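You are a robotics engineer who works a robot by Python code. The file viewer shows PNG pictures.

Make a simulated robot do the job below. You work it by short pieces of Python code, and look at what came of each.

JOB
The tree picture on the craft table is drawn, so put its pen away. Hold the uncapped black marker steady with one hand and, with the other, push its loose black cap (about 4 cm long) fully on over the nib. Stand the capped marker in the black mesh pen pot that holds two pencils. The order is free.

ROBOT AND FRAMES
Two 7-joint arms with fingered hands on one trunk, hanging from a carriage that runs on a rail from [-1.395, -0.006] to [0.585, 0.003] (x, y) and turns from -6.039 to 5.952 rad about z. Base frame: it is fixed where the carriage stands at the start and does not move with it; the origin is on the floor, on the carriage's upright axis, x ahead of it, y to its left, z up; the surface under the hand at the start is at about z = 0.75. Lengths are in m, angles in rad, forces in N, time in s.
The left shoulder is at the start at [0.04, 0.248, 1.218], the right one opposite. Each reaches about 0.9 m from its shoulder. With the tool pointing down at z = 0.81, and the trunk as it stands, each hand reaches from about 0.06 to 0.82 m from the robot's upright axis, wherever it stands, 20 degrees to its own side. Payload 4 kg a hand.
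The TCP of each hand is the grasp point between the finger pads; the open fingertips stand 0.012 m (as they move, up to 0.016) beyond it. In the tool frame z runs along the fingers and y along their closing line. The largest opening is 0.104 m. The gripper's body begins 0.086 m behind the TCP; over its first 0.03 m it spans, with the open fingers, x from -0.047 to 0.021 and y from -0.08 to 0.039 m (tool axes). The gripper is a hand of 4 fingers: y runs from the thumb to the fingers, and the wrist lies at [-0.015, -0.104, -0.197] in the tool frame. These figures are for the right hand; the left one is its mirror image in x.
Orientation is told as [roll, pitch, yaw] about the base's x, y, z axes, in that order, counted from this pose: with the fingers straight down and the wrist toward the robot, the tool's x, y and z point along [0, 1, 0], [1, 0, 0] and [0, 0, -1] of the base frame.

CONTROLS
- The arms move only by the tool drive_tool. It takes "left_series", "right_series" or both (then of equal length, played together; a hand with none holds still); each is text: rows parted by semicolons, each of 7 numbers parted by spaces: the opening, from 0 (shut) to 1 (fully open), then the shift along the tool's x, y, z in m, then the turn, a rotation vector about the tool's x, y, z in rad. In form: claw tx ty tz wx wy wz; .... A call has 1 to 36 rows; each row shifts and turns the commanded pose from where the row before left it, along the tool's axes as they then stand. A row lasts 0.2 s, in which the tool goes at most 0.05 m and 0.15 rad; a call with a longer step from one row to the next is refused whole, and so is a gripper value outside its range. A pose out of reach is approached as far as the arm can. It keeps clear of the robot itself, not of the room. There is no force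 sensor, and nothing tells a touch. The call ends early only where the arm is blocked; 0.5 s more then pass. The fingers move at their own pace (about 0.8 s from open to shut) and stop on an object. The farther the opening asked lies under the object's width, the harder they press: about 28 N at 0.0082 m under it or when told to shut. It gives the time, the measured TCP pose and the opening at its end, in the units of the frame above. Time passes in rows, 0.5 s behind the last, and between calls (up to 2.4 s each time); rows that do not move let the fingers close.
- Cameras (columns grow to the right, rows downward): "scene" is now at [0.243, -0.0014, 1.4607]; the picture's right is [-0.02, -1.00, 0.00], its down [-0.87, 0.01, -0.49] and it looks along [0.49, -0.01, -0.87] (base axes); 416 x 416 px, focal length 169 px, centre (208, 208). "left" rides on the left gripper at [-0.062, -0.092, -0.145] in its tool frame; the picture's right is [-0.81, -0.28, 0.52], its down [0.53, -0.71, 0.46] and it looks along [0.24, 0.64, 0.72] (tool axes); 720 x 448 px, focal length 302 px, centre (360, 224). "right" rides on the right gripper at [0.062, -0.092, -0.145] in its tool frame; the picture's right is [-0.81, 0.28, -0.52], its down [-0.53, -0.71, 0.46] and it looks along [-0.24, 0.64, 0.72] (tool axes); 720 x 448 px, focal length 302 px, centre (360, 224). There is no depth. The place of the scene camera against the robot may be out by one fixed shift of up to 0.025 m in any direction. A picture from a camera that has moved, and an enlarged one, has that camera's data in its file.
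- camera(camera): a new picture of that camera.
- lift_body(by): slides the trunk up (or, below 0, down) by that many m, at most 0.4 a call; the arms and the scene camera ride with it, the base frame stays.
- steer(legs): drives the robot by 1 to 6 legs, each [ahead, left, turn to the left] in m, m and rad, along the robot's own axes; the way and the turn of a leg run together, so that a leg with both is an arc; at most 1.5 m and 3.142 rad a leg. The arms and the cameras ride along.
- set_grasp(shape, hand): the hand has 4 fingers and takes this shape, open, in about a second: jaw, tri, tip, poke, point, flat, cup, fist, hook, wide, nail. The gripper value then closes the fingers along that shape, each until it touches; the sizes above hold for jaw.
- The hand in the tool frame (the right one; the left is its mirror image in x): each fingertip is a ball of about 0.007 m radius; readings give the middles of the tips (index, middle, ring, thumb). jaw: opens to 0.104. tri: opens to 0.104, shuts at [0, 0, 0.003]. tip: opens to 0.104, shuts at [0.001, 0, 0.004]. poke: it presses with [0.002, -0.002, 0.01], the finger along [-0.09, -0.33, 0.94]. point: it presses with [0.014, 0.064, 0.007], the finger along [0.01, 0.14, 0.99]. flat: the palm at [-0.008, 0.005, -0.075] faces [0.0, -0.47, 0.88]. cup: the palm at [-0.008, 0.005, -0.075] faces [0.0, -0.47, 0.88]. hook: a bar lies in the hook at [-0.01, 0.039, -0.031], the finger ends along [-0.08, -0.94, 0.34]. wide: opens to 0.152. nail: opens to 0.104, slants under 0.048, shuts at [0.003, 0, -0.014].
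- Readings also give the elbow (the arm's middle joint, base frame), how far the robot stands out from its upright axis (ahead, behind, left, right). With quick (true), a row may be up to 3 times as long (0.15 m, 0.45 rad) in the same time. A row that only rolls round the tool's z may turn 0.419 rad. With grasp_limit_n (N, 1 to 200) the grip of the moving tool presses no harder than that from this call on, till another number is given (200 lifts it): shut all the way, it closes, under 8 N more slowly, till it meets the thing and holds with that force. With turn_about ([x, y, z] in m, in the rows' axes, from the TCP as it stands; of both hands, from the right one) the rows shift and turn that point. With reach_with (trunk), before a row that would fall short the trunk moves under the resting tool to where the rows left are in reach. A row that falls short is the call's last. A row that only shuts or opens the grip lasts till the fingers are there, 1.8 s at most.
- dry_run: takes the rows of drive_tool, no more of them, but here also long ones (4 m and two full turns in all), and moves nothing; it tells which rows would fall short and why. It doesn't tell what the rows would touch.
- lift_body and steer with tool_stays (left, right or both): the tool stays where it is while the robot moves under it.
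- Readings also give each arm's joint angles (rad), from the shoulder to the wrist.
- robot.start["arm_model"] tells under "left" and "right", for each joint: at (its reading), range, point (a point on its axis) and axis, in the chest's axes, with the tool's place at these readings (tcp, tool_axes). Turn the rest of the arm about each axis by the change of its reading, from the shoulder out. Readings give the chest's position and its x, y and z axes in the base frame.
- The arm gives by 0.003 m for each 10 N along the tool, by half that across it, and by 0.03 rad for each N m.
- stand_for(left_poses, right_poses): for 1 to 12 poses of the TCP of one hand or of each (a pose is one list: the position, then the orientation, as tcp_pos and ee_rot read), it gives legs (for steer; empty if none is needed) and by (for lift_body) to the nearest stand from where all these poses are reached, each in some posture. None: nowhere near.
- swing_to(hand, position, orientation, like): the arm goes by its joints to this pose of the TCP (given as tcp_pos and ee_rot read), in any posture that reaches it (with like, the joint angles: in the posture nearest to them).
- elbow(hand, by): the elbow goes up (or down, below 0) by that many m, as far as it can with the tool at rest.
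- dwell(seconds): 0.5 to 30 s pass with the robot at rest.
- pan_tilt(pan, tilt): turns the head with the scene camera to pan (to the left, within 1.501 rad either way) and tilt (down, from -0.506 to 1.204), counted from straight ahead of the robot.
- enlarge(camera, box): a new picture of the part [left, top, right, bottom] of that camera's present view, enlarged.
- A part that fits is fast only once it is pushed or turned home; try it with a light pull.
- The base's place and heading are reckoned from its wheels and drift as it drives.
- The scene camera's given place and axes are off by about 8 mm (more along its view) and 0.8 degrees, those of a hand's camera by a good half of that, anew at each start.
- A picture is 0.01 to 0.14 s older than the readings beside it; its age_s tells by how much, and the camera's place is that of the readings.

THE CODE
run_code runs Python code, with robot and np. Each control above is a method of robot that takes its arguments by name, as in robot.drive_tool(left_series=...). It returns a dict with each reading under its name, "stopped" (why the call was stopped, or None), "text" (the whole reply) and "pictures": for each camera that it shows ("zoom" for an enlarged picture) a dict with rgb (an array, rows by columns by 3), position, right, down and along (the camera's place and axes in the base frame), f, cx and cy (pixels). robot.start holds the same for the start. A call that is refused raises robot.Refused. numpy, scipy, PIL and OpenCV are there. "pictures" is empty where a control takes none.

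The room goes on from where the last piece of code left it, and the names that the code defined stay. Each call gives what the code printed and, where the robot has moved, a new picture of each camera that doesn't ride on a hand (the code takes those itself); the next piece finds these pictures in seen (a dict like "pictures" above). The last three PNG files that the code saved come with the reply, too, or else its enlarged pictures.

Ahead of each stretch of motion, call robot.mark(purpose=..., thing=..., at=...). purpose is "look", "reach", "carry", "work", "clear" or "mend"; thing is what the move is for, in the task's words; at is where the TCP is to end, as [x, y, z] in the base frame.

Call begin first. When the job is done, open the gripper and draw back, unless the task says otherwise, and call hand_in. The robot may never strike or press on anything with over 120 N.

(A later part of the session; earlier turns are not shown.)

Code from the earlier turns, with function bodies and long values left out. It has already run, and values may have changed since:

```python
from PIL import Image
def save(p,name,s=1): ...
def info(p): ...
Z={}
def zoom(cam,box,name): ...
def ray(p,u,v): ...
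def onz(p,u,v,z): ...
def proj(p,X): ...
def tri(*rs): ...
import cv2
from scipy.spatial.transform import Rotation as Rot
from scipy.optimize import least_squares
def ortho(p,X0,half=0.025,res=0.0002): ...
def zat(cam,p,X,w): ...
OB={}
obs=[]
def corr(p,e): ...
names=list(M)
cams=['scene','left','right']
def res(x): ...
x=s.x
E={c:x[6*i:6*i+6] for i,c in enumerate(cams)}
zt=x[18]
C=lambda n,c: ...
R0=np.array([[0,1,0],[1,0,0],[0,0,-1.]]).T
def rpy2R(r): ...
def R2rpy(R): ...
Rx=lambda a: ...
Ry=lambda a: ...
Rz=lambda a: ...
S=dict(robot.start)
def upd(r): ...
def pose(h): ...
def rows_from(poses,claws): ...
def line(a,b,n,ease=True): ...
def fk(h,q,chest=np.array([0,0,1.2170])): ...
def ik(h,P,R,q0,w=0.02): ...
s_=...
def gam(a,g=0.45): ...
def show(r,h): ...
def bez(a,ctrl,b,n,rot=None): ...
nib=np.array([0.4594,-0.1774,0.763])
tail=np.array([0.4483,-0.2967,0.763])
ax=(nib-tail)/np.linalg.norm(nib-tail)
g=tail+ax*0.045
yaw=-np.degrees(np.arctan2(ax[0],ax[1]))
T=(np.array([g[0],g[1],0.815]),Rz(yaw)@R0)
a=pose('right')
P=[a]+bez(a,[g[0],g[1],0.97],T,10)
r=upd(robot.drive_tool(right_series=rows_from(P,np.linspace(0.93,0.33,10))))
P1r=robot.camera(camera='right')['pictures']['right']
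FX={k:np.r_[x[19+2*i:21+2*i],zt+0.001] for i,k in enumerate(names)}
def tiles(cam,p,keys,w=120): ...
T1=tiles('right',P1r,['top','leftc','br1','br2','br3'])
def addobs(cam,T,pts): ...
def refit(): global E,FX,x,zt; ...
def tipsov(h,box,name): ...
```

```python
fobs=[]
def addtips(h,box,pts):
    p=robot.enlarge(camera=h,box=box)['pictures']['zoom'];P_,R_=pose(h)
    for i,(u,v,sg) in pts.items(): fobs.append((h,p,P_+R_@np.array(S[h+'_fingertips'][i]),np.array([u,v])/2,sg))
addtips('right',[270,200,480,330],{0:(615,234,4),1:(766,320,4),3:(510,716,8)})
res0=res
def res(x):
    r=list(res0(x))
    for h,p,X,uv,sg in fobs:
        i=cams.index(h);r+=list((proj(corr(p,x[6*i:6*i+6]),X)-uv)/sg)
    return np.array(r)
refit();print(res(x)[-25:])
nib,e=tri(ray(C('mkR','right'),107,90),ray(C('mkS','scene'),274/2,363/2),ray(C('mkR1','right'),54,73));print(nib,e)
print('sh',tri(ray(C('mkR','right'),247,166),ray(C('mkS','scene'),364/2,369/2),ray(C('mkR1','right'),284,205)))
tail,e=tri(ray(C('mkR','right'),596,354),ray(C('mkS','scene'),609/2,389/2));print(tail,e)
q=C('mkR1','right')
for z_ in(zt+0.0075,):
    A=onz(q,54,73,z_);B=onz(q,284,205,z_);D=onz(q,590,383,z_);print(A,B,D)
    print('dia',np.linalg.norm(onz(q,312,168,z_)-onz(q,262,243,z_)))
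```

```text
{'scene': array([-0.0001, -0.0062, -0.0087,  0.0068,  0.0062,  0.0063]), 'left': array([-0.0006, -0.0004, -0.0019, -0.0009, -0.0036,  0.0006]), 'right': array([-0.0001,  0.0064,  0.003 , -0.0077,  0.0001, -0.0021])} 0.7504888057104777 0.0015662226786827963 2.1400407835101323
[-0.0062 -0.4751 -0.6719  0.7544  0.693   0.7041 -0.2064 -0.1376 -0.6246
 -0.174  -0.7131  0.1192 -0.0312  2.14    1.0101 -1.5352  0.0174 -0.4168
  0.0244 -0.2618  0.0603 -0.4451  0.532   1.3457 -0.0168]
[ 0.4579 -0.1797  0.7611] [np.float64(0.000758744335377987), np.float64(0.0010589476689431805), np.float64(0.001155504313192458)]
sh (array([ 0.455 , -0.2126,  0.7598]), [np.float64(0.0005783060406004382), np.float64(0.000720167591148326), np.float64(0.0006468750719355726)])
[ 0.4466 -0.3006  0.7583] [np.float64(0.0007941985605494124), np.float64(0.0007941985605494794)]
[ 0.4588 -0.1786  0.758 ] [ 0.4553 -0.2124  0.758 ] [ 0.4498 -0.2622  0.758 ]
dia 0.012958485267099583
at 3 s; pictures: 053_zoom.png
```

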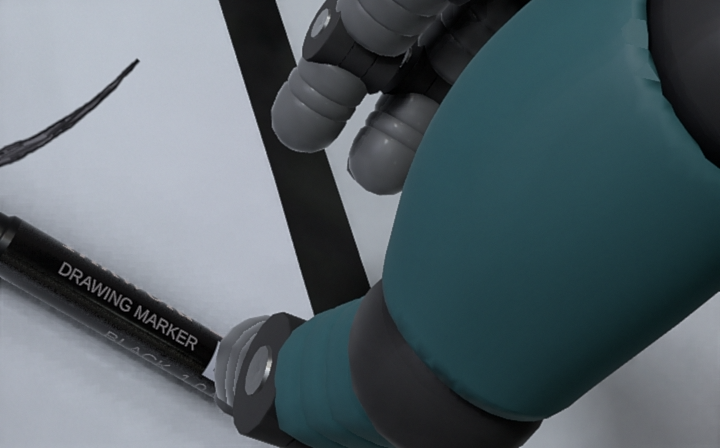

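```python
T=(np.array([0.4490,-0.269,0.7620]),Rz(-6.0)@R0)
robot.mark(purpose='reach',thing='black marker',at=list(T[0]))
a=pose('right');P=[a]+bez(a,[0.449,-0.269,0.795],T,6)
r=upd(robot.drive_tool(right_series=rows_from(P,[0.33,0.32,0.3,0.28,0.28,0.28])));show(r,'right')
zoom('right',[230,200,470,350],'b')
```

```text
None 5.1 [0.4485, -0.2689, 0.7634] [0.005, -0.006, -0.102] 0.0283 [[0.0076, 0.0217, 0.0041], [-0.0088, 0.0211, 0.0044], [-0.0253, -0.0061, -0.0549], [-0.0005, -0.0216, 0.0026]] [-0.084, 0.785, -0.424, 2.072, 0.187, -1.119, 0.846]
b (448, 720, 3) 1 900.8 389.9 71.7
at 5 s; pictures: scene, b.png
```

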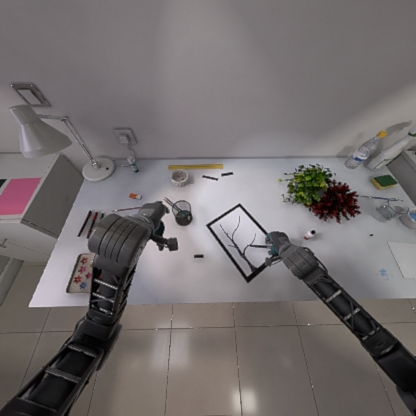

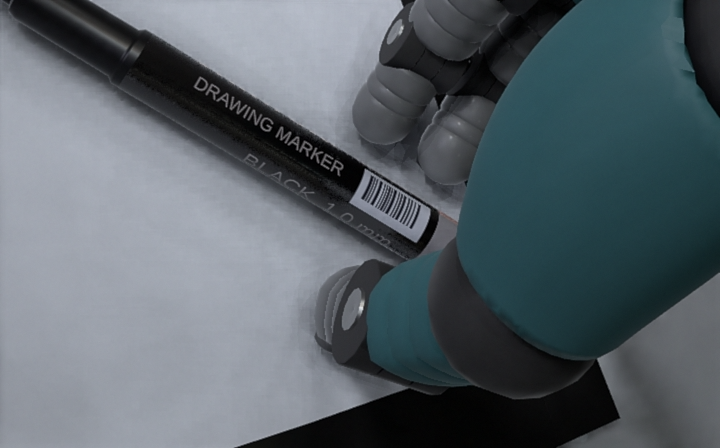

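```python
r=upd(robot.drive_tool(right_series='0 0 0 0 0 0 0',grasp_limit_n=15));show(r,'right')
zoom('right',[230,200,470,350],'b')
```

```text
None 5.8 [0.4493, -0.27, 0.7634] [0.006, -0.005, -0.103] 0.0142 [[0.0084, 0.0117, 0.0047], [-0.0096, 0.0129, 0.004], [-0.0253, -0.0061, -0.0549], [0.0, -0.0166, 0.0034]] [-0.084, 0.787, -0.422, 2.072, 0.187, -1.119, 0.846]
b (448, 720, 3) 1 900.8 389.9 71.7
at 6 s; pictures: scene, b.png
```

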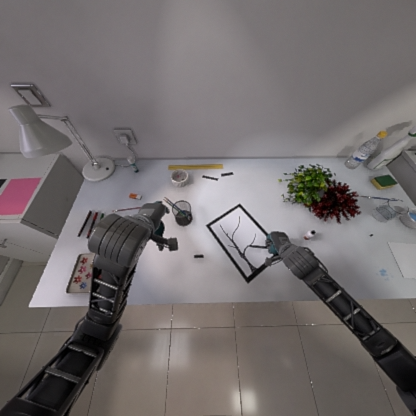

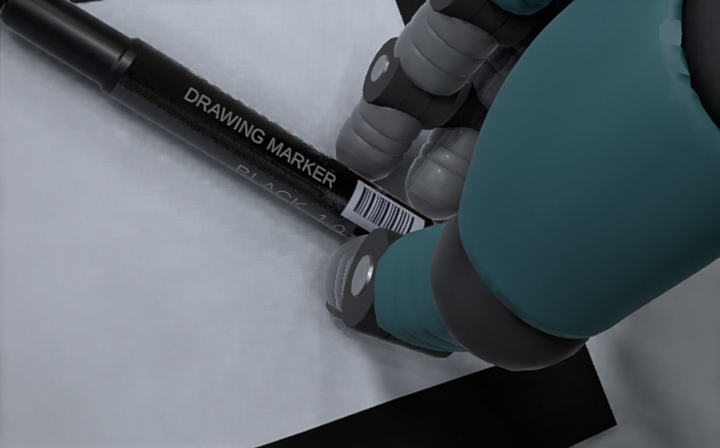

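```python
def ikpath(h,a,b,q,n=10,rot=None):
    w=Rot.from_matrix(b[1]@a[1].T).as_rotvec() if rot is None else rot
    L=0;em=0
    for i in range(1,n+1):
        q2,e=ik(h,a[0]+(b[0]-a[0])*i/n,Rot.from_rotvec(w*i/n).as_matrix()@a[1],q);L+=np.linalg.norm(q2-q);q=q2;em=max(em,e)
    return q,L,em
qL0=np.array([0.8566,0.1826,-1.2062,1.1987,1.3796,-1.8635,-2.1543]);aL=(np.array([0.416,0.025,0.765]),Rz(-179)@R0)
qR0=np.array(S['right_joint angles']);aR=pose('right')
Rpot=np.array([[0,0,1],[0,-1,0],[1,0,0.]]).T
for J in([0.48,-0.06,0.93],):
  for psi in(0,-25,-45):
    for el in(0,25):
      for rl,rr in((0,65),(65,0)):
        B=Rz(psi)@Rx(el);a_=B@np.array([0,1,0.])
        bL=(np.array(J)+a_*0.03,B@Ry(-rl)@R0);bR=(np.array(J)-a_*0.06,B@Ry(-rr)@R0)
        qL,LL,eL=ikpath('left',aL,bL,qL0);qR,LR,eR=ikpath('right',aR,bR,qR0,5)
        qP,LP,eP=ikpath('left',bL,(np.array([0.58,0.1,0.87]),Rz(-10)@Rpot),qL,6)
        print(psi,el,rl,rr,'L',qL.round(2),round(LL,2),round(eL,2),'R',qR.round(2),round(LR,2),round(eR,2),'pot',qP.round(2),round(LP,2),round(eP,2))
```

```text
0 0 0 65 L [ 0.5   0.03 -0.82  1.93 -0.09 -1.8   0.8 ] 3.88 0.0 R [-0.19  0.49 -0.68  2.12 -1.55 -0.81  1.67] 2.1 0.0 pot [ 0.85  0.87 -1.6   1.7  -1.81 -0.51  1.26] 3.13 0.0
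0 0 65 0 L [-0.28 -0.1  -0.69  1.86  1.14  0.61 -1.5 ] 3.54 0.0 R [ 0.41  0.45 -0.63  2.19  0.21 -1.72  0.76] 0.9 0.0 pot [ 0.41  0.79 -1.02  1.7   0.66  0.26 -1.46] 1.42 0.0
0 25 0 65 L [ 0.57 -0.16 -0.92  1.7  -0.44 -2.01  0.53] 3.91 0.0 R [-0.27  0.34 -0.6   2.02 -1.7  -0.78  2.18] 2.64 0.0 pot [ 0.92  0.87 -1.68  1.7  -1.76 -0.55  1.25] 3.15 0.0
0 25 65 0 L [-0.48 -0.39 -0.53  1.91  0.48  0.26 -1.51] 3.71 0.0 R [ 0.18  0.58 -0.43  2.19  0.52 -1.27  0.86] 0.53 0.0 pot [ 0.33  0.75 -0.9   1.7   0.37  0.23 -1.22] 1.61 0.0
-25 0 0 65 L [ 0.57  0.17 -0.8   1.93  0.27 -1.59  0.49] 3.31 0.0 R [-0.04  0.31 -0.93  1.99 -1.61 -1.39  1.46] 2.13 0.0 pot [ 0.13  0.57 -0.59  1.7  -0.73  0.27 -0.31] 2.73 0.0
-25 0 65 0 L [-0.37 -0.24 -0.34  1.95  1.74 -0.24 -2.05] 3.03 0.0 R [ 0.37  0.27 -0.68  2.19 -0.15 -2.01  1.03] 1.24 0.0 pot [-0.05  0.12 -0.13  1.71  1.57 -0.68 -3.  ] 1.23 0.04
-25 25 0 65 L [ 0.63  0.03 -0.97  1.86 -0.13 -1.8   0.34] 3.41 0.0 R [-0.12  0.2  -0.85  1.87 -1.71 -1.38  1.98] 2.49 0.0 pot [ 0.83  0.87 -1.56  1.7  -1.83 -0.49  1.27] 3.35 0.0
-25 25 65 0 L [-0.25  0.02 -0.51  2.    1.1  -0.05 -1.64] 2.83 0.0 R [ 0.06  0.39 -0.49  2.32 -0.01 -1.5   1.22] 0.77 0.0 pot [ 0.43  0.8  -1.05  1.7   0.74  0.27 -1.51] 1.37 0.0
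-45 0 0 65 L [ 0.65  0.23 -0.8   1.85  0.57 -1.45  0.19] 2.82 0.0 R [ 0.1   0.11 -1.03  1.77 -1.68 -1.79  1.36] 2.38 0.0 pot [ 0.19  0.64 -0.7   1.7  -0.36  0.23 -0.61] 2.38 0.0
-45 0 65 0 L [-0.12  0.09 -0.38  1.88  1.76 -0.38 -1.65] 2.39 0.0 R [ 0.14 -0.18 -0.55  2.11 -0.8  -2.01  0.88] 1.96 0.0 pot [-0.05  0.12 -0.13  1.71  1.57 -0.68 -3.  ] 1.47 0.04
-45 25 0 65 L [ 0.61  0.13 -0.92  1.93  0.08 -1.6   0.07] 3.02 0.0 R [ 0.03  0.02 -0.93  1.64 -1.75 -1.79  1.9 ] 2.69 0.0 pot [ 0.15  0.6  -0.62  1.7  -0.62  0.25 -0.4 ] 2.47 0.0
-45 25 65 0 L [-0.09  0.14 -0.42  1.93  1.64 -0.42 -1.91] 2.29 0.0 R [ 0.03  0.2  -0.62  2.3  -0.42 -1.7   1.44] 1.25 0.0 pot [-0.05  0.12 -0.13  1.71  1.57 -0.68 -3.  ] 1.25 0.04
at 6 s; pictures: none, as the robot has not moved
```

```python
a=pose('right');T=(a[0]+[0.002,0.005,0.06],a[1])
robot.mark(purpose='carry',thing='black marker',at=list(T[0]))
r=upd(robot.drive_tool(right_series=rows_from([a]+line(a,T,5),[0]*5),grasp_limit_n=200));show(r,'right')
zoom('right',[170,170,470,357],'b')
mo,e=tri(ray(C('capL','left'),222,291),ray(C('capS','scene'),319/2,427/2));ce,e2=tri(ray(C('capL','left'),497,165),ray(C('capS','scene'),547/2,423/2));print(mo,ce,e,e2)
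for n,c,p1,p2 in(('capL','left',(222,291),(497,165)),('capS','scene',(319/2,427/2),(547/2,423/2))):
    print(onz(C(n,c),*p1,0.7575),onz(C(n,c),*p2,0.7575))
```

```text
None 7.4 [0.4492, -0.2645, 0.8221] [0.006, -0.004, -0.103] 0.0 [[0.0103, 0.0054, 0.005], [-0.0104, -0.0001, 0.0014], [-0.0253, -0.007, -0.0561], [0.0004, -0.0006, 0.0006]] [-0.033, 0.833, -0.384, 2.196, 0.276, -1.262, 0.845]
b (448, 720, 3) 1 722.6 455.8 129.4
[0.4165 0.0515 0.7634] [0.4172 0.0107 0.7592] [np.float64(0.00010456564209750671), np.float64(0.00010456564209751439)] [np.float64(6.497662707881514e-05), np.float64(6.49766270787334e-05)]
[0.4176 0.0512 0.7575] [0.4175 0.0104 0.7575]
[0.4178 0.052  0.7575] [0.4175 0.0107 0.7575]
at 7 s; pictures: scene, b.png
```

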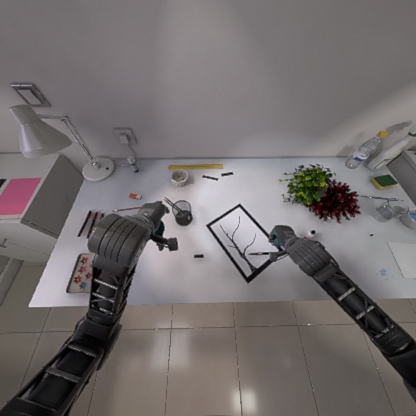

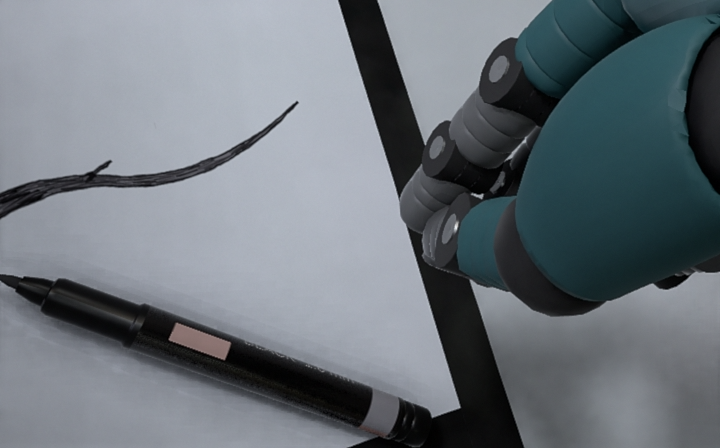

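```python
P2r=robot.camera(camera='right')['pictures']['right'];save(P2r,'a.png')
zoom('right',[150,260,390,410],'mkR2')
zoom('scene',[235,225,295,285],'mkS2')
```

```text
mkR2 (448, 720, 3) 1 900.8 628.8 -107.5
mkS2 (416, 416, 3) 2 1169.6 -187.2 -117.9
at 7 s; pictures: a.png, mkR2.png, mkS2.png
```

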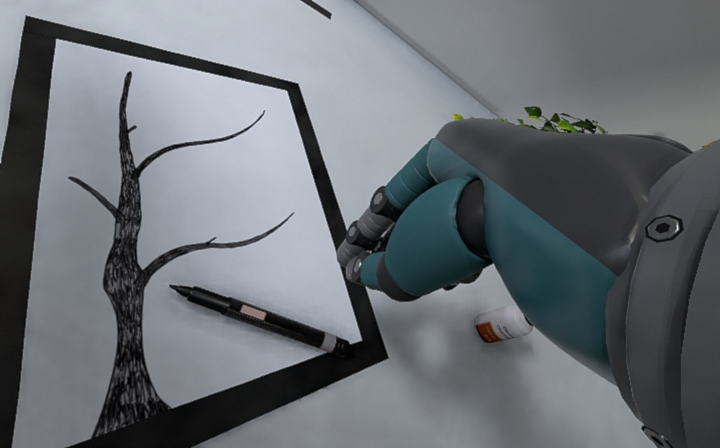

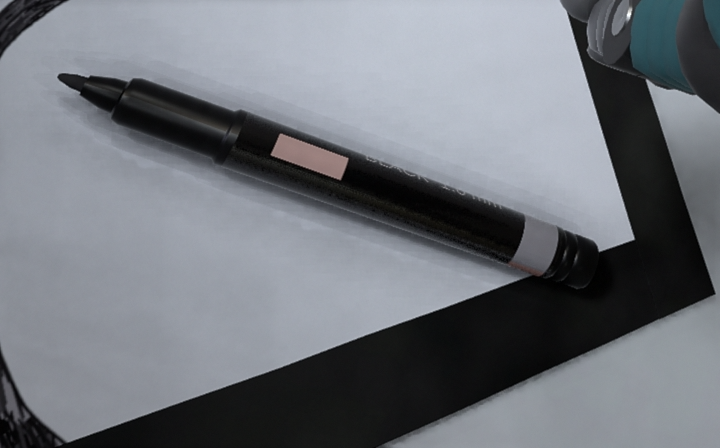

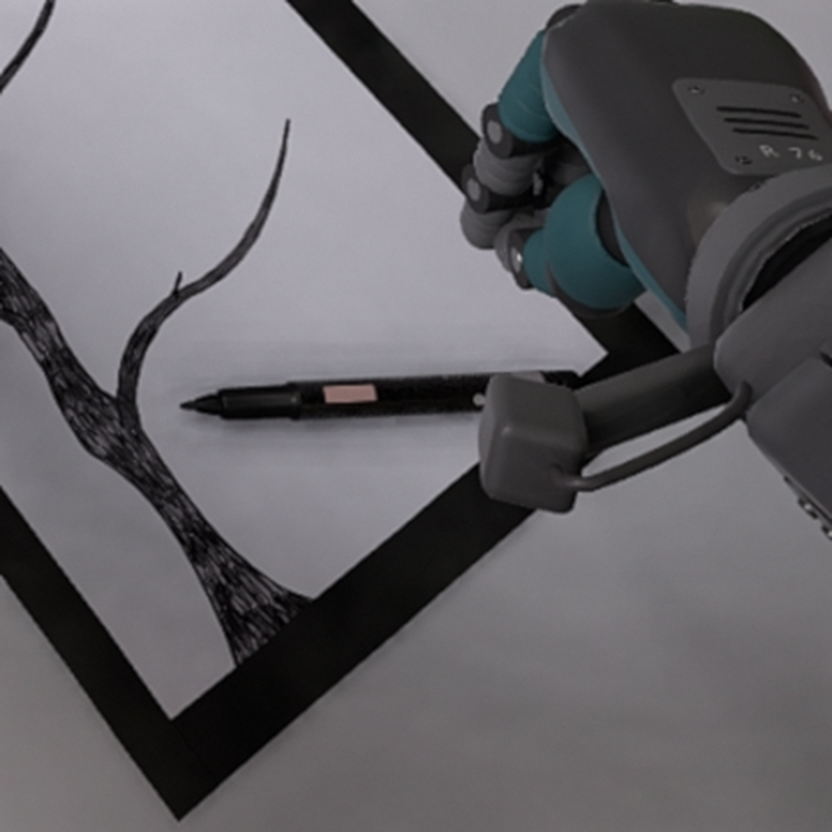

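```python
import os,glob
fs=sorted(glob.glob('*_*.png'));print(fs[-14:])
im=Image.open(fs[-1]);print(im.info)
def cyl_dia(p,pa,pb,X):
    return np.arccos(ray(p,*pa)[1]@ray(p,*pb)[1])*np.linalg.norm(X-p['position'])
print(cyl_dia(C('mkR1','right'),(312,168),(262,243),np.array([0.455,-0.2126,0.758])))
q=C('mkR2','right');s_=C('mkS2','scene')
nib,e=tri(ray(q,58,77),ray(s_,181/2,406/2));print(nib,e)
print(tri(ray(q,234,138),ray(s_,298/2,401/2)))
for z_ in(0.758,):print(onz(q,58,77,z_),onz(q,234,138,z_),onz(q,590,265,z_))
```

```text
[]
Traceback (most recent call last):
  File "code17", line 3, in <module>
    im=Image.open(fs[-1]);print(im.info)
                  ~~^^^^
IndexError: list index out of range
at 7 s; pictures: none, as the robot has not moved
```

```python
print(os.getcwd(),os.listdir('.'))
def cyl_dia(p,pa,pb,X):
    return np.arccos(ray(p,*pa)[1]@ray(p,*pb)[1])*np.linalg.norm(X-p['position'])
print(cyl_dia(C('mkR1','right'),(312,168),(262,243),np.array([0.455,-0.2126,0.758])))
q=C('mkR2','right');s_=C('mkS2','scene')
nib,e=tri(ray(q,58,77),ray(s_,181/2,406/2));print(nib,e)
print(tri(ray(q,234,138),ray(s_,298/2,401/2)))
for z_ in(0.758,):print(onz(q,58,77,z_),onz(q,234,138,z_),onz(q,590,265,z_))
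# camera in the tool frame
def intool(h,p):
    P_,R_=pose(h);q=dict(corr(p,E[h]))
    q['position']=R_.T@(q['position']-P_)
    for k in('right','down','along'):q[k]=R_.T@q[k]
    return q
ct=intool('right',Z['mkR2']);ct.update(f=900.8,cx=389.9,cy=71.7)
for uv in((122,68),(343,209)):
    o,d=ray(ct,*uv)
    print(uv,[ (o+d*(y-o[1])/d[1]) for y in(-0.001,-0.002,-0.003)])
print([proj(ct,t) for t in [[0.0084, 0.0117, 0.0047], [-0.0096, 0.0129, 0.004],[0.0, -0.0166, 0.0034]]])
```

```text
/workdir/runs/start0 ['now.json', '.link', 't.png', 'mkS.png', 'potL.png', '.new', 'a.png', '.mark', 'capL.png', 'mkS2.png', '.shown', 'z1.png', 'potS.png', 't2.png', 'printed.txt', 'mkR2.png', 'left.png', 'pics', 'o.png', 'capS.png', 'mkR1.png', 'mkR.png', 'b.png', 'right.png']
0.01171080124286147
[ 0.4202 -0.1752  0.7616] [np.float64(4.6771414435487654e-05), np.float64(4.6771414435520315e-05)]
(array([ 0.4199, -0.2095,  0.7659]), [np.float64(7.296907568933697e-05), np.float64(7.296907568924572e-05)])
[ 0.4212 -0.1748  0.758 ] [ 0.4223 -0.21    0.758 ] [ 0.4242 -0.2977  0.758 ]
(122, 68) [array([ 0.0575, -0.001 ,  0.0059]), array([ 0.0575, -0.002 ,  0.0043]), array([ 0.0575, -0.003 ,  0.0028])]
(343, 209) [array([ 0.0068, -0.001 ,  0.0081]), array([ 0.0074, -0.002 ,  0.0065]), array([ 0.0079, -0.003 ,  0.0049])]
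[array([364.0275, 149.0951]), array([437.1672, 187.2307]), array([359.35  , 286.8171])]
at 7 s; pictures: none, as the robot has not moved
```

```python
fs=sorted(glob.glob('pics/*'));print(fs[-16:])
```

```text
['pics/056_scene.json', 'pics/056_scene.png', 'pics/058_zoom.json', 'pics/058_zoom.png', 'pics/059_scene.json', 'pics/059_scene.png', 'pics/061_zoom.json', 'pics/061_zoom.png', 'pics/062_scene.json', 'pics/062_scene.png', 'pics/063_right.json', 'pics/063_right.png', 'pics/064_zoom.json', 'pics/064_zoom.png', 'pics/065_zoom.json', 'pics/065_zoom.png']
at 7 s; pictures: none, as the robot has not moved
```

```python
print(fs[-22:-14])
ims=[]
zs=[f for f in fs if f.endswith('zoom.png')]
for f,tp in((zs[-5],[[0.0076, 0.0217, 0.0041], [-0.0088, 0.0211, 0.0044],[-0.0005, -0.0216, 0.0026]]),(zs[-4],[[0.0084, 0.0117, 0.0047], [-0.0096, 0.0129, 0.004],[0.0, -0.0166, 0.0034]])):
    a=gam(np.array(Image.open(f).convert('RGB')),0.6);a=cv2.resize(a,None,fx=3,fy=3,interpolation=cv2.INTER_CUBIC)
    for t in tp:
        uv=proj(ct,t)*3;cv2.circle(a,tuple(int(v) for v in uv),int(3*900.8*0.007/np.linalg.norm(t-ct['position'])),(255,0,0),1)
    ims.append(a[100:1150,750:1600])
Image.fromarray(np.hstack(ims)).save('a.png')
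```

```text
['pics/052_zoom.json', 'pics/052_zoom.png', 'pics/053_zoom.json', 'pics/053_zoom.png', 'pics/055_zoom.json', 'pics/055_zoom.png', 'pics/056_scene.json', 'pics/056_scene.png']
at 7 s; pictures: a.png
```

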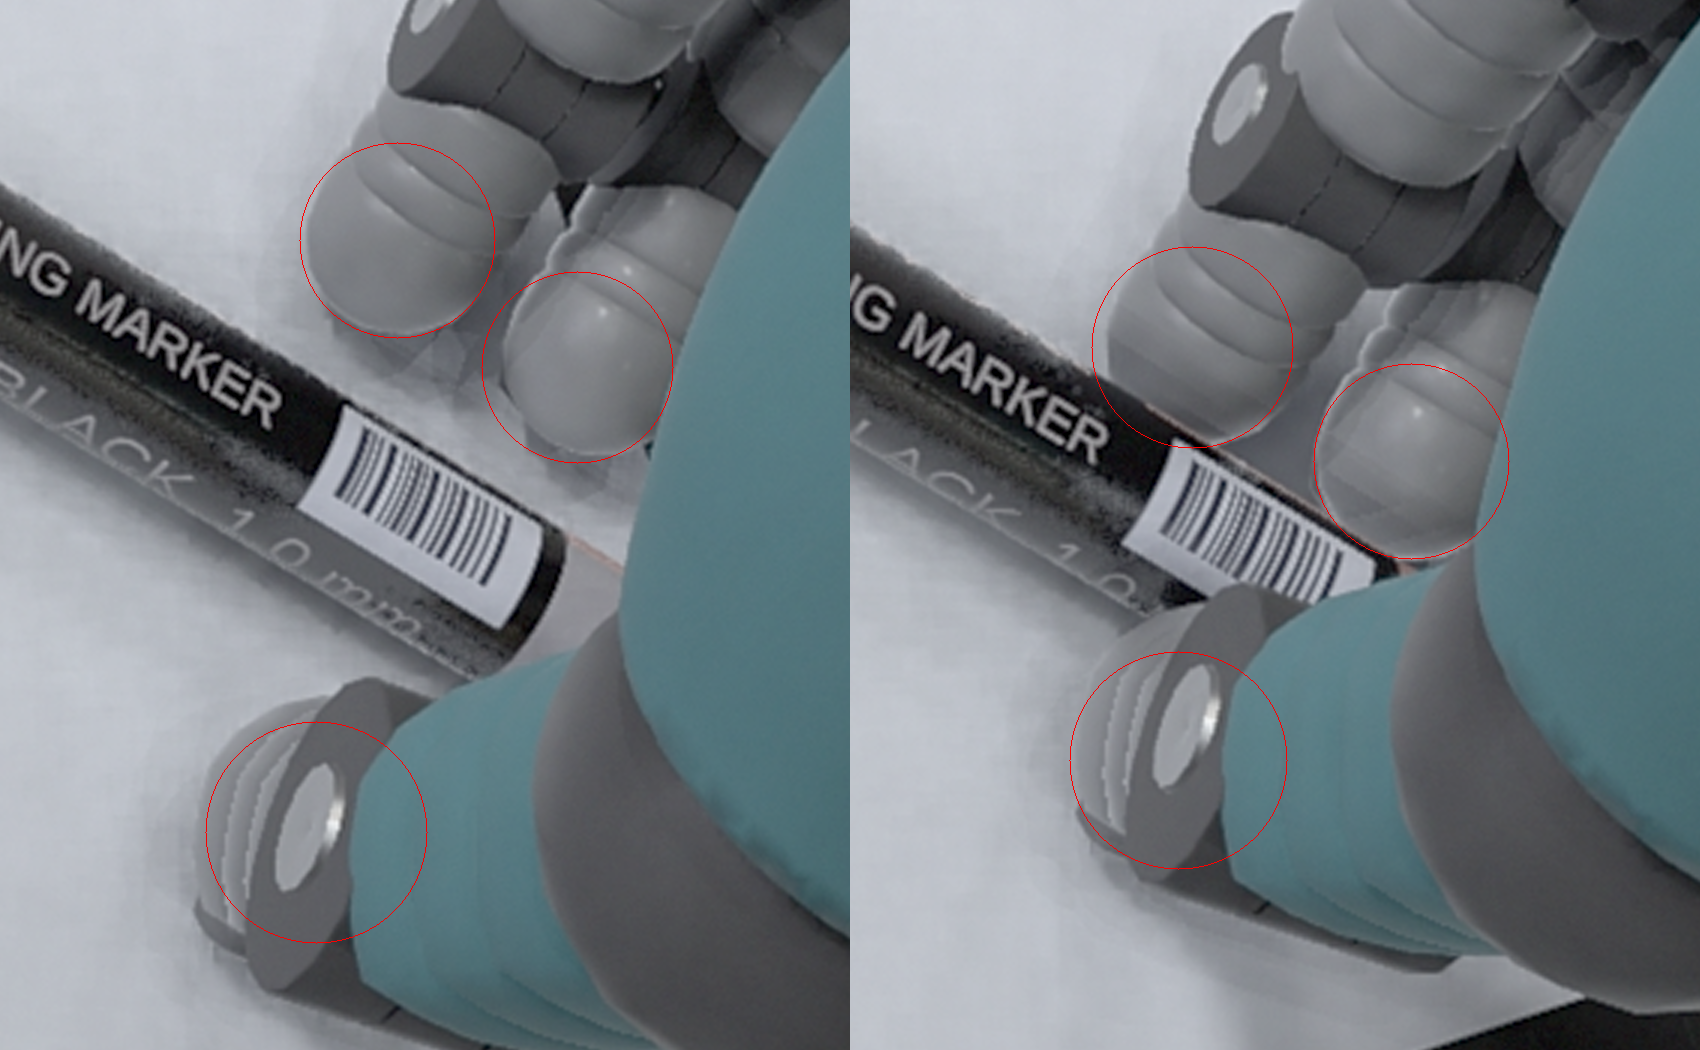

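```python
T=(np.array([0.4233,-0.258,0.780]),Rz(1.2)@R0)
robot.mark(purpose='mend',thing='black marker',at=[0.4233,-0.258,0.755])
r=upd(robot.set_grasp(shape='nail',hand='right'));show(r,'right')
a=pose('right');P=[a]+bez(a,[0.4233,-0.258,0.815],T,5)
r=upd(robot.drive_tool(right_series=rows_from(P,[0.7,0.45,0.25,0.22,0.22])));show(r,'right')
p=zoom('right',[230,200,470,350],'b');Image.fromarray(gam(p['rgb'],0.7)).resize((1440,896),Image.BICUBIC).save('b.png')
p=zoom('scene',[235,225,295,285],'c')
```

```text
None 8.3 [0.4491, -0.2644, 0.8217] [0.006, -0.004, -0.103] 0.0947 [[0.0013, 0.0554, 0.0037], [-0.0087, -0.0053, -0.0458], [-0.0253, -0.007, -0.0561], [-0.0004, -0.0514, 0.0039]] [-0.033, 0.833, -0.386, 2.196, 0.276, -1.262, 0.845]
None 10.1 [0.4221, -0.2584, 0.7797] [0.002, 0.002, 0.022] 0.0286 [[0.0018, 0.0191, -0.0147], [-0.009, -0.0038, -0.0475], [-0.0246, -0.0071, -0.0551], [0.0007, -0.0226, -0.0147]] [-0.133, 0.871, -0.415, 2.173, 0.258, -1.094, 0.789]
b (448, 720, 3) 1 900.8 389.9 71.7
c (416, 416, 3) 2 1169.6 -187.2 -117.9
at 10 s; pictures: scene, b.png, c.png
```

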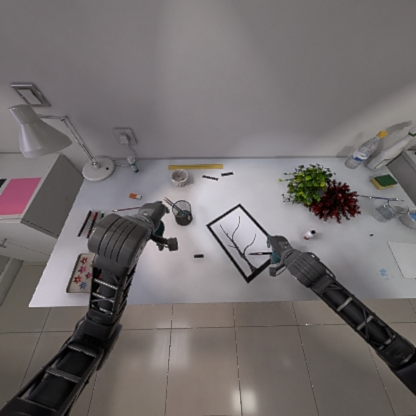

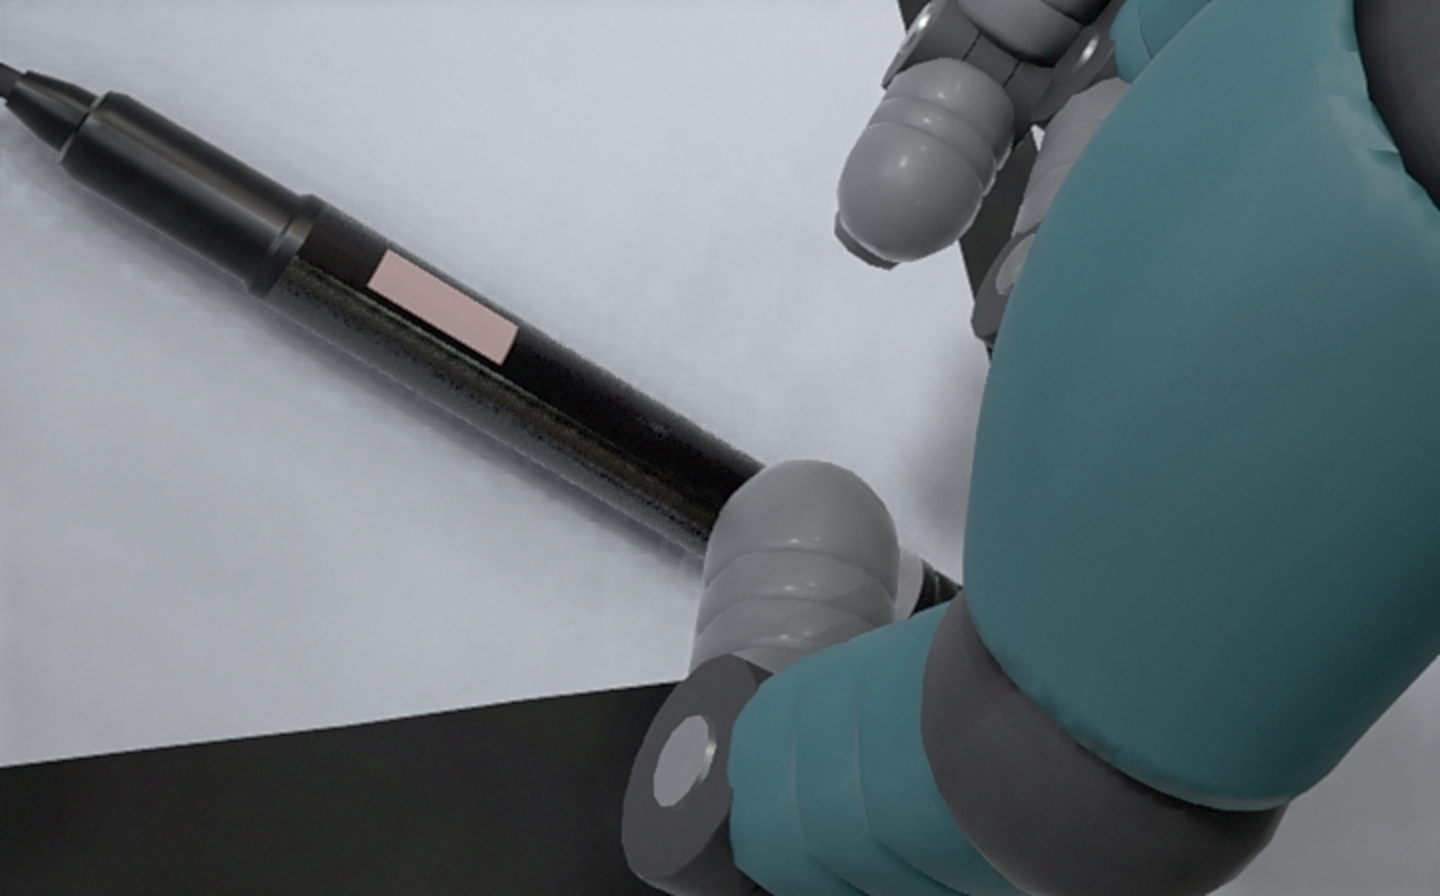

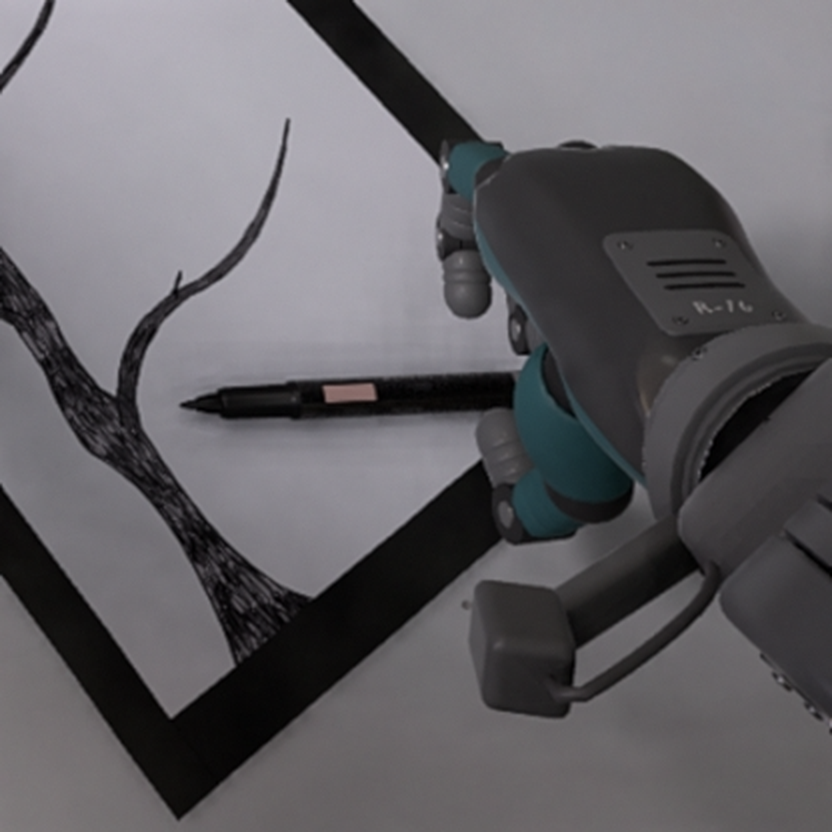

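```python
q=C('b','right');A=onz(q,283/2,246/2,0.7575);B=onz(q,735/2,515/2,0.7575);print(A,B)
a=pose('right');print(a[1].T@(A-a[0]),a[1].T@(B-a[0]))
xm=A[0]+(B[0]-A[0])*(-0.257-A[1])/(B[1]-A[1]);print(xm)
T=(np.array([xm+0.0017,-0.258,0.7450]),a[1])
P=[a,((a[0]+T[0])/2*[0,0,1]+T[0]*[1,1,0],a[1]),(T[0]+[0,0,0.008],a[1]),(T[0]+[0,0,0.003],a[1]),T]
r=upd(robot.drive_tool(right_series=rows_from(P,[0.22]*4)));show(r,'right')
p=zoom('right',[230,200,470,350],'b');Image.fromarray(gam(p['rgb'],0.7)).resize((1440,896),Image.BICUBIC).save('b.png')
```

```text
[ 0.422  -0.2107  0.7575] [ 0.423  -0.2661  0.7575]
[0.0477 0.001  0.0223] [-0.0078  0.0007  0.0222]
0.42280383642485864
None 11.3 [0.4266, -0.2574, 0.7445] [0.004, 0.004, 0.021] 0.023 [[0.0018, 0.0191, -0.0147], [-0.0089, -0.0039, -0.0469], [-0.0246, -0.0071, -0.0551], [0.0019, -0.0202, -0.0153]] [-0.133, 0.822, -0.452, 2.08, 0.204, -1.023, 0.78]
b (448, 720, 3) 1 900.8 389.9 71.7
at 11 s; pictures: scene, b.png
```

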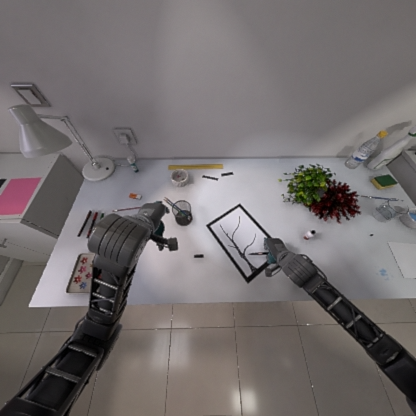

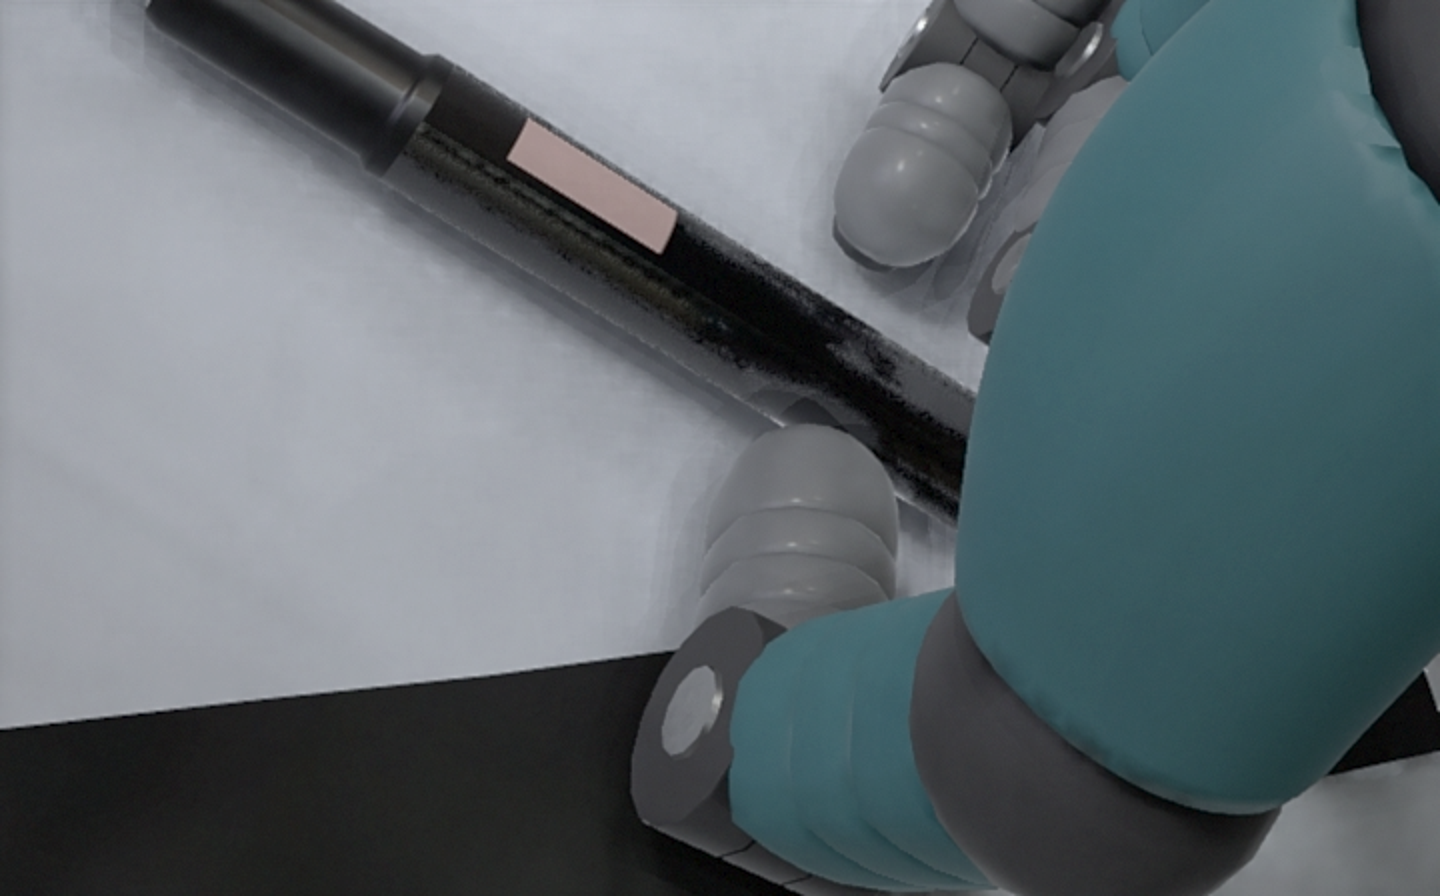

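```python
r=upd(robot.drive_tool(right_series='0.22 0 -0.001 0.0015 0 0 0; 0 0 0 0 0 0 0',grasp_limit_n=5));show(r,'right')
p=zoom('right',[230,200,470,350],'b');Image.fromarray(gam(p['rgb'],0.7)).resize((1440,896),Image.BICUBIC).save('b.png')
```

```text
None 13.0 [0.4253, -0.2571, 0.7435] [0.004, 0.004, 0.021] 0.0086 [[0.0041, 0.01, -0.0143], [-0.0094, -0.0034, -0.0522], [-0.0246, -0.0073, -0.0596], [0.0027, -0.0127, -0.0153]] [-0.138, 0.822, -0.452, 2.082, 0.202, -1.019, 0.782]
b (448, 720, 3) 1 900.8 389.9 71.7
at 13 s; pictures: scene, b.png
```

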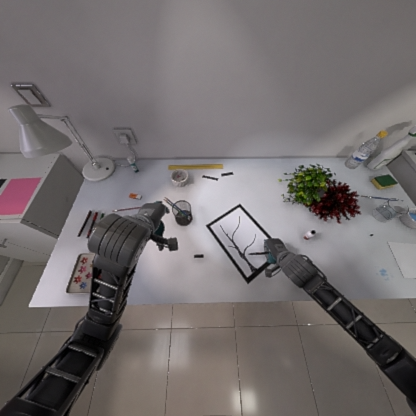

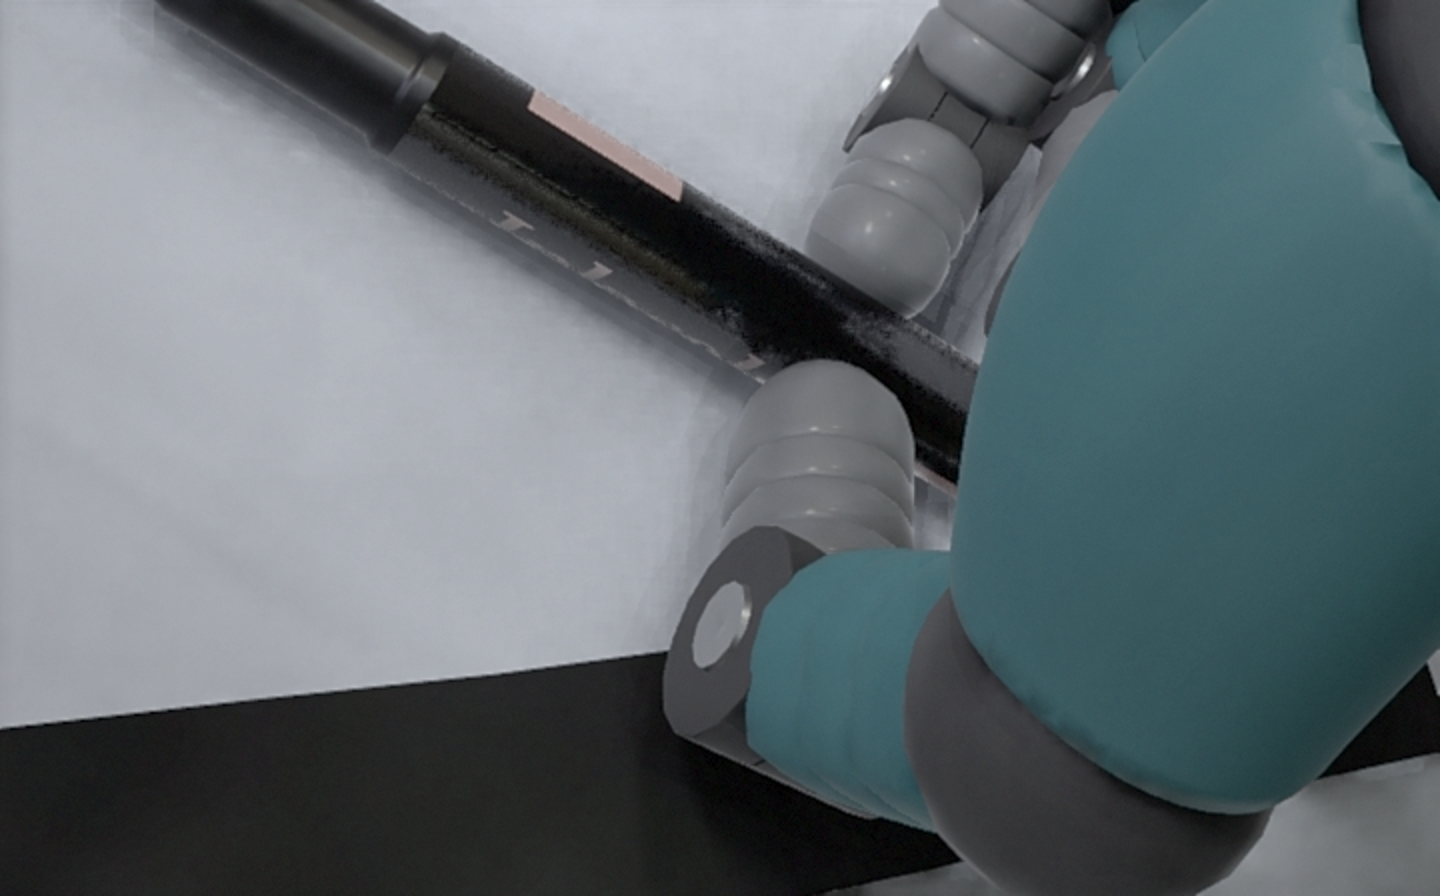

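```python
robot.mark(purpose='carry',thing='black marker',at=[0.4253,-0.2571,0.764])
r=upd(robot.drive_tool(right_series='0 0 0 -0.005 0 0 0; 0 0 0 -0.008 0 0 0; 0 0 0 -0.008 0 0 0'));show(r,'right')
p=zoom('right',[230,200,470,350],'b');Image.fromarray(gam(p['rgb'],0.7)).resize((1440,896),Image.BICUBIC).save('b.png')
p=zoom('scene',[235,225,295,285],'c')
```

```text
None 14.0 [0.4255, -0.258, 0.7638] [0.004, 0.004, 0.021] 0.0069 [[0.0041, 0.01, -0.0143], [-0.0093, -0.0023, -0.0571], [-0.0252, -0.0052, -0.064], [0.0027, -0.0127, -0.0153]] [-0.136, 0.846, -0.429, 2.133, 0.234, -1.063, 0.782]
b (448, 720, 3) 1 900.8 389.9 71.7
c (416, 416, 3) 2 1169.6 -187.2 -117.9
at 14 s; pictures: scene, b.png, c.png
```

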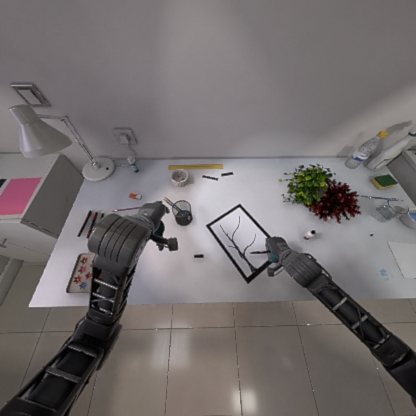

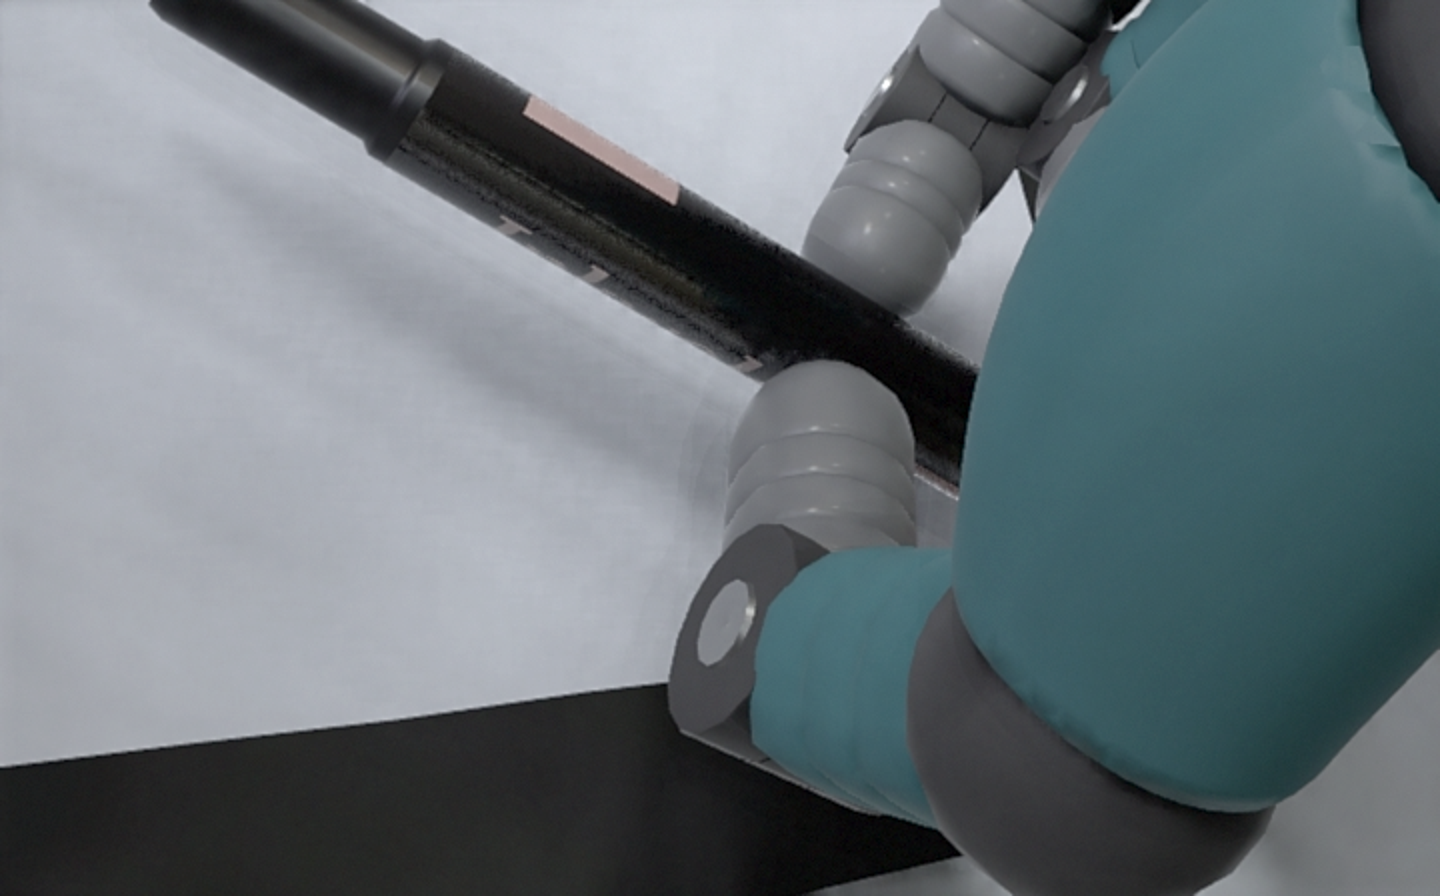

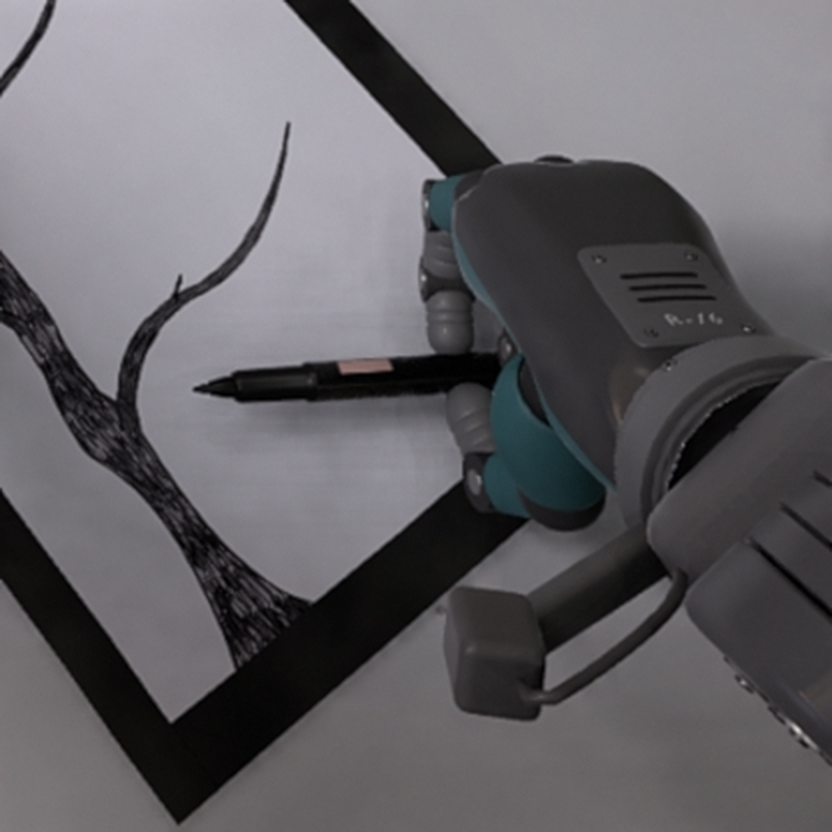

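```python
mk_ref=Z['b']
T=(np.array([0.417,0.025,0.785]),Rz(-180)@R0)
robot.mark(purpose='reach',thing='black cap',at=[0.417,0.025,0.744])
a=pose('left');rot=np.array([0,0,-np.pi-S['left_ee_rot'][2]]);n=27
P=[a]+bez(a,[0.417,0.03,0.90],T,n,rot)
rows=rows_from(P,np.linspace(0.97,0.26,n))
d=robot.dry_run(left_series=rows);print(d['text'])
if 'every row is in reach' in d['text']:
    r=upd(robot.set_grasp(shape='nail',hand='left'));show(r,'left')
    r=upd(robot.drive_tool(left_series=rows));show(r,'left');show(r,'right')
    p=robot.camera(camera='left')['pictures']['left'];P1l=p;save(p,'a.png')
    p=zoom('left',[250,200,490,350],'capL1');Image.fromarray(gam(p['rgb'],0.7)).resize((1440,896),Image.BICUBIC).save('capL1.png')
```

```text
every row is in reach
left fingertips at the last pose, as now bent (base frame): [[0.359, 0.031, 0.783], [0.358, 0.014, 0.782], [0.357, -0.003, 0.786], [0.476, 0.025, 0.783]]
None 14.9 [0.4411, 0.1281, 0.9934] [0.001, -0.001, -0.002] 0.1034 [[-0.0006, 0.0574, 0.0032], [0.0089, -0.0045, -0.0457], [0.0244, -0.0078, -0.0513], [-0.0005, -0.0599, 0.0021]] [0.307, 0.159, -0.417, 2.358, 0.002, -1.986, 0.445]
None 20.8 [0.418, 0.0226, 0.7837] [0.001, -0.004, -3.14] 0.028 [[-0.0021, 0.021, -0.0138], [0.0086, -0.0043, -0.0472], [0.0256, -0.0063, -0.0555], [-0.0028, -0.0219, -0.015]] [0.967, 0.206, -1.339, 1.23, 1.532, -1.813, -2.117]
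None 20.8 [0.4254, -0.258, 0.7634] [0.004, 0.004, 0.021] 0.0069 [[0.0041, 0.01, -0.0143], [-0.0093, -0.0023, -0.0571], [-0.0252, -0.0052, -0.064], [0.0027, -0.0127, -0.0153]] [-0.134, 0.846, -0.429, 2.135, 0.236, -1.066, 0.782]
capL1 (448, 720, 3) 1 900.8 330.1 71.7
at 21 s; pictures: scene, a.png, capL1.png
```

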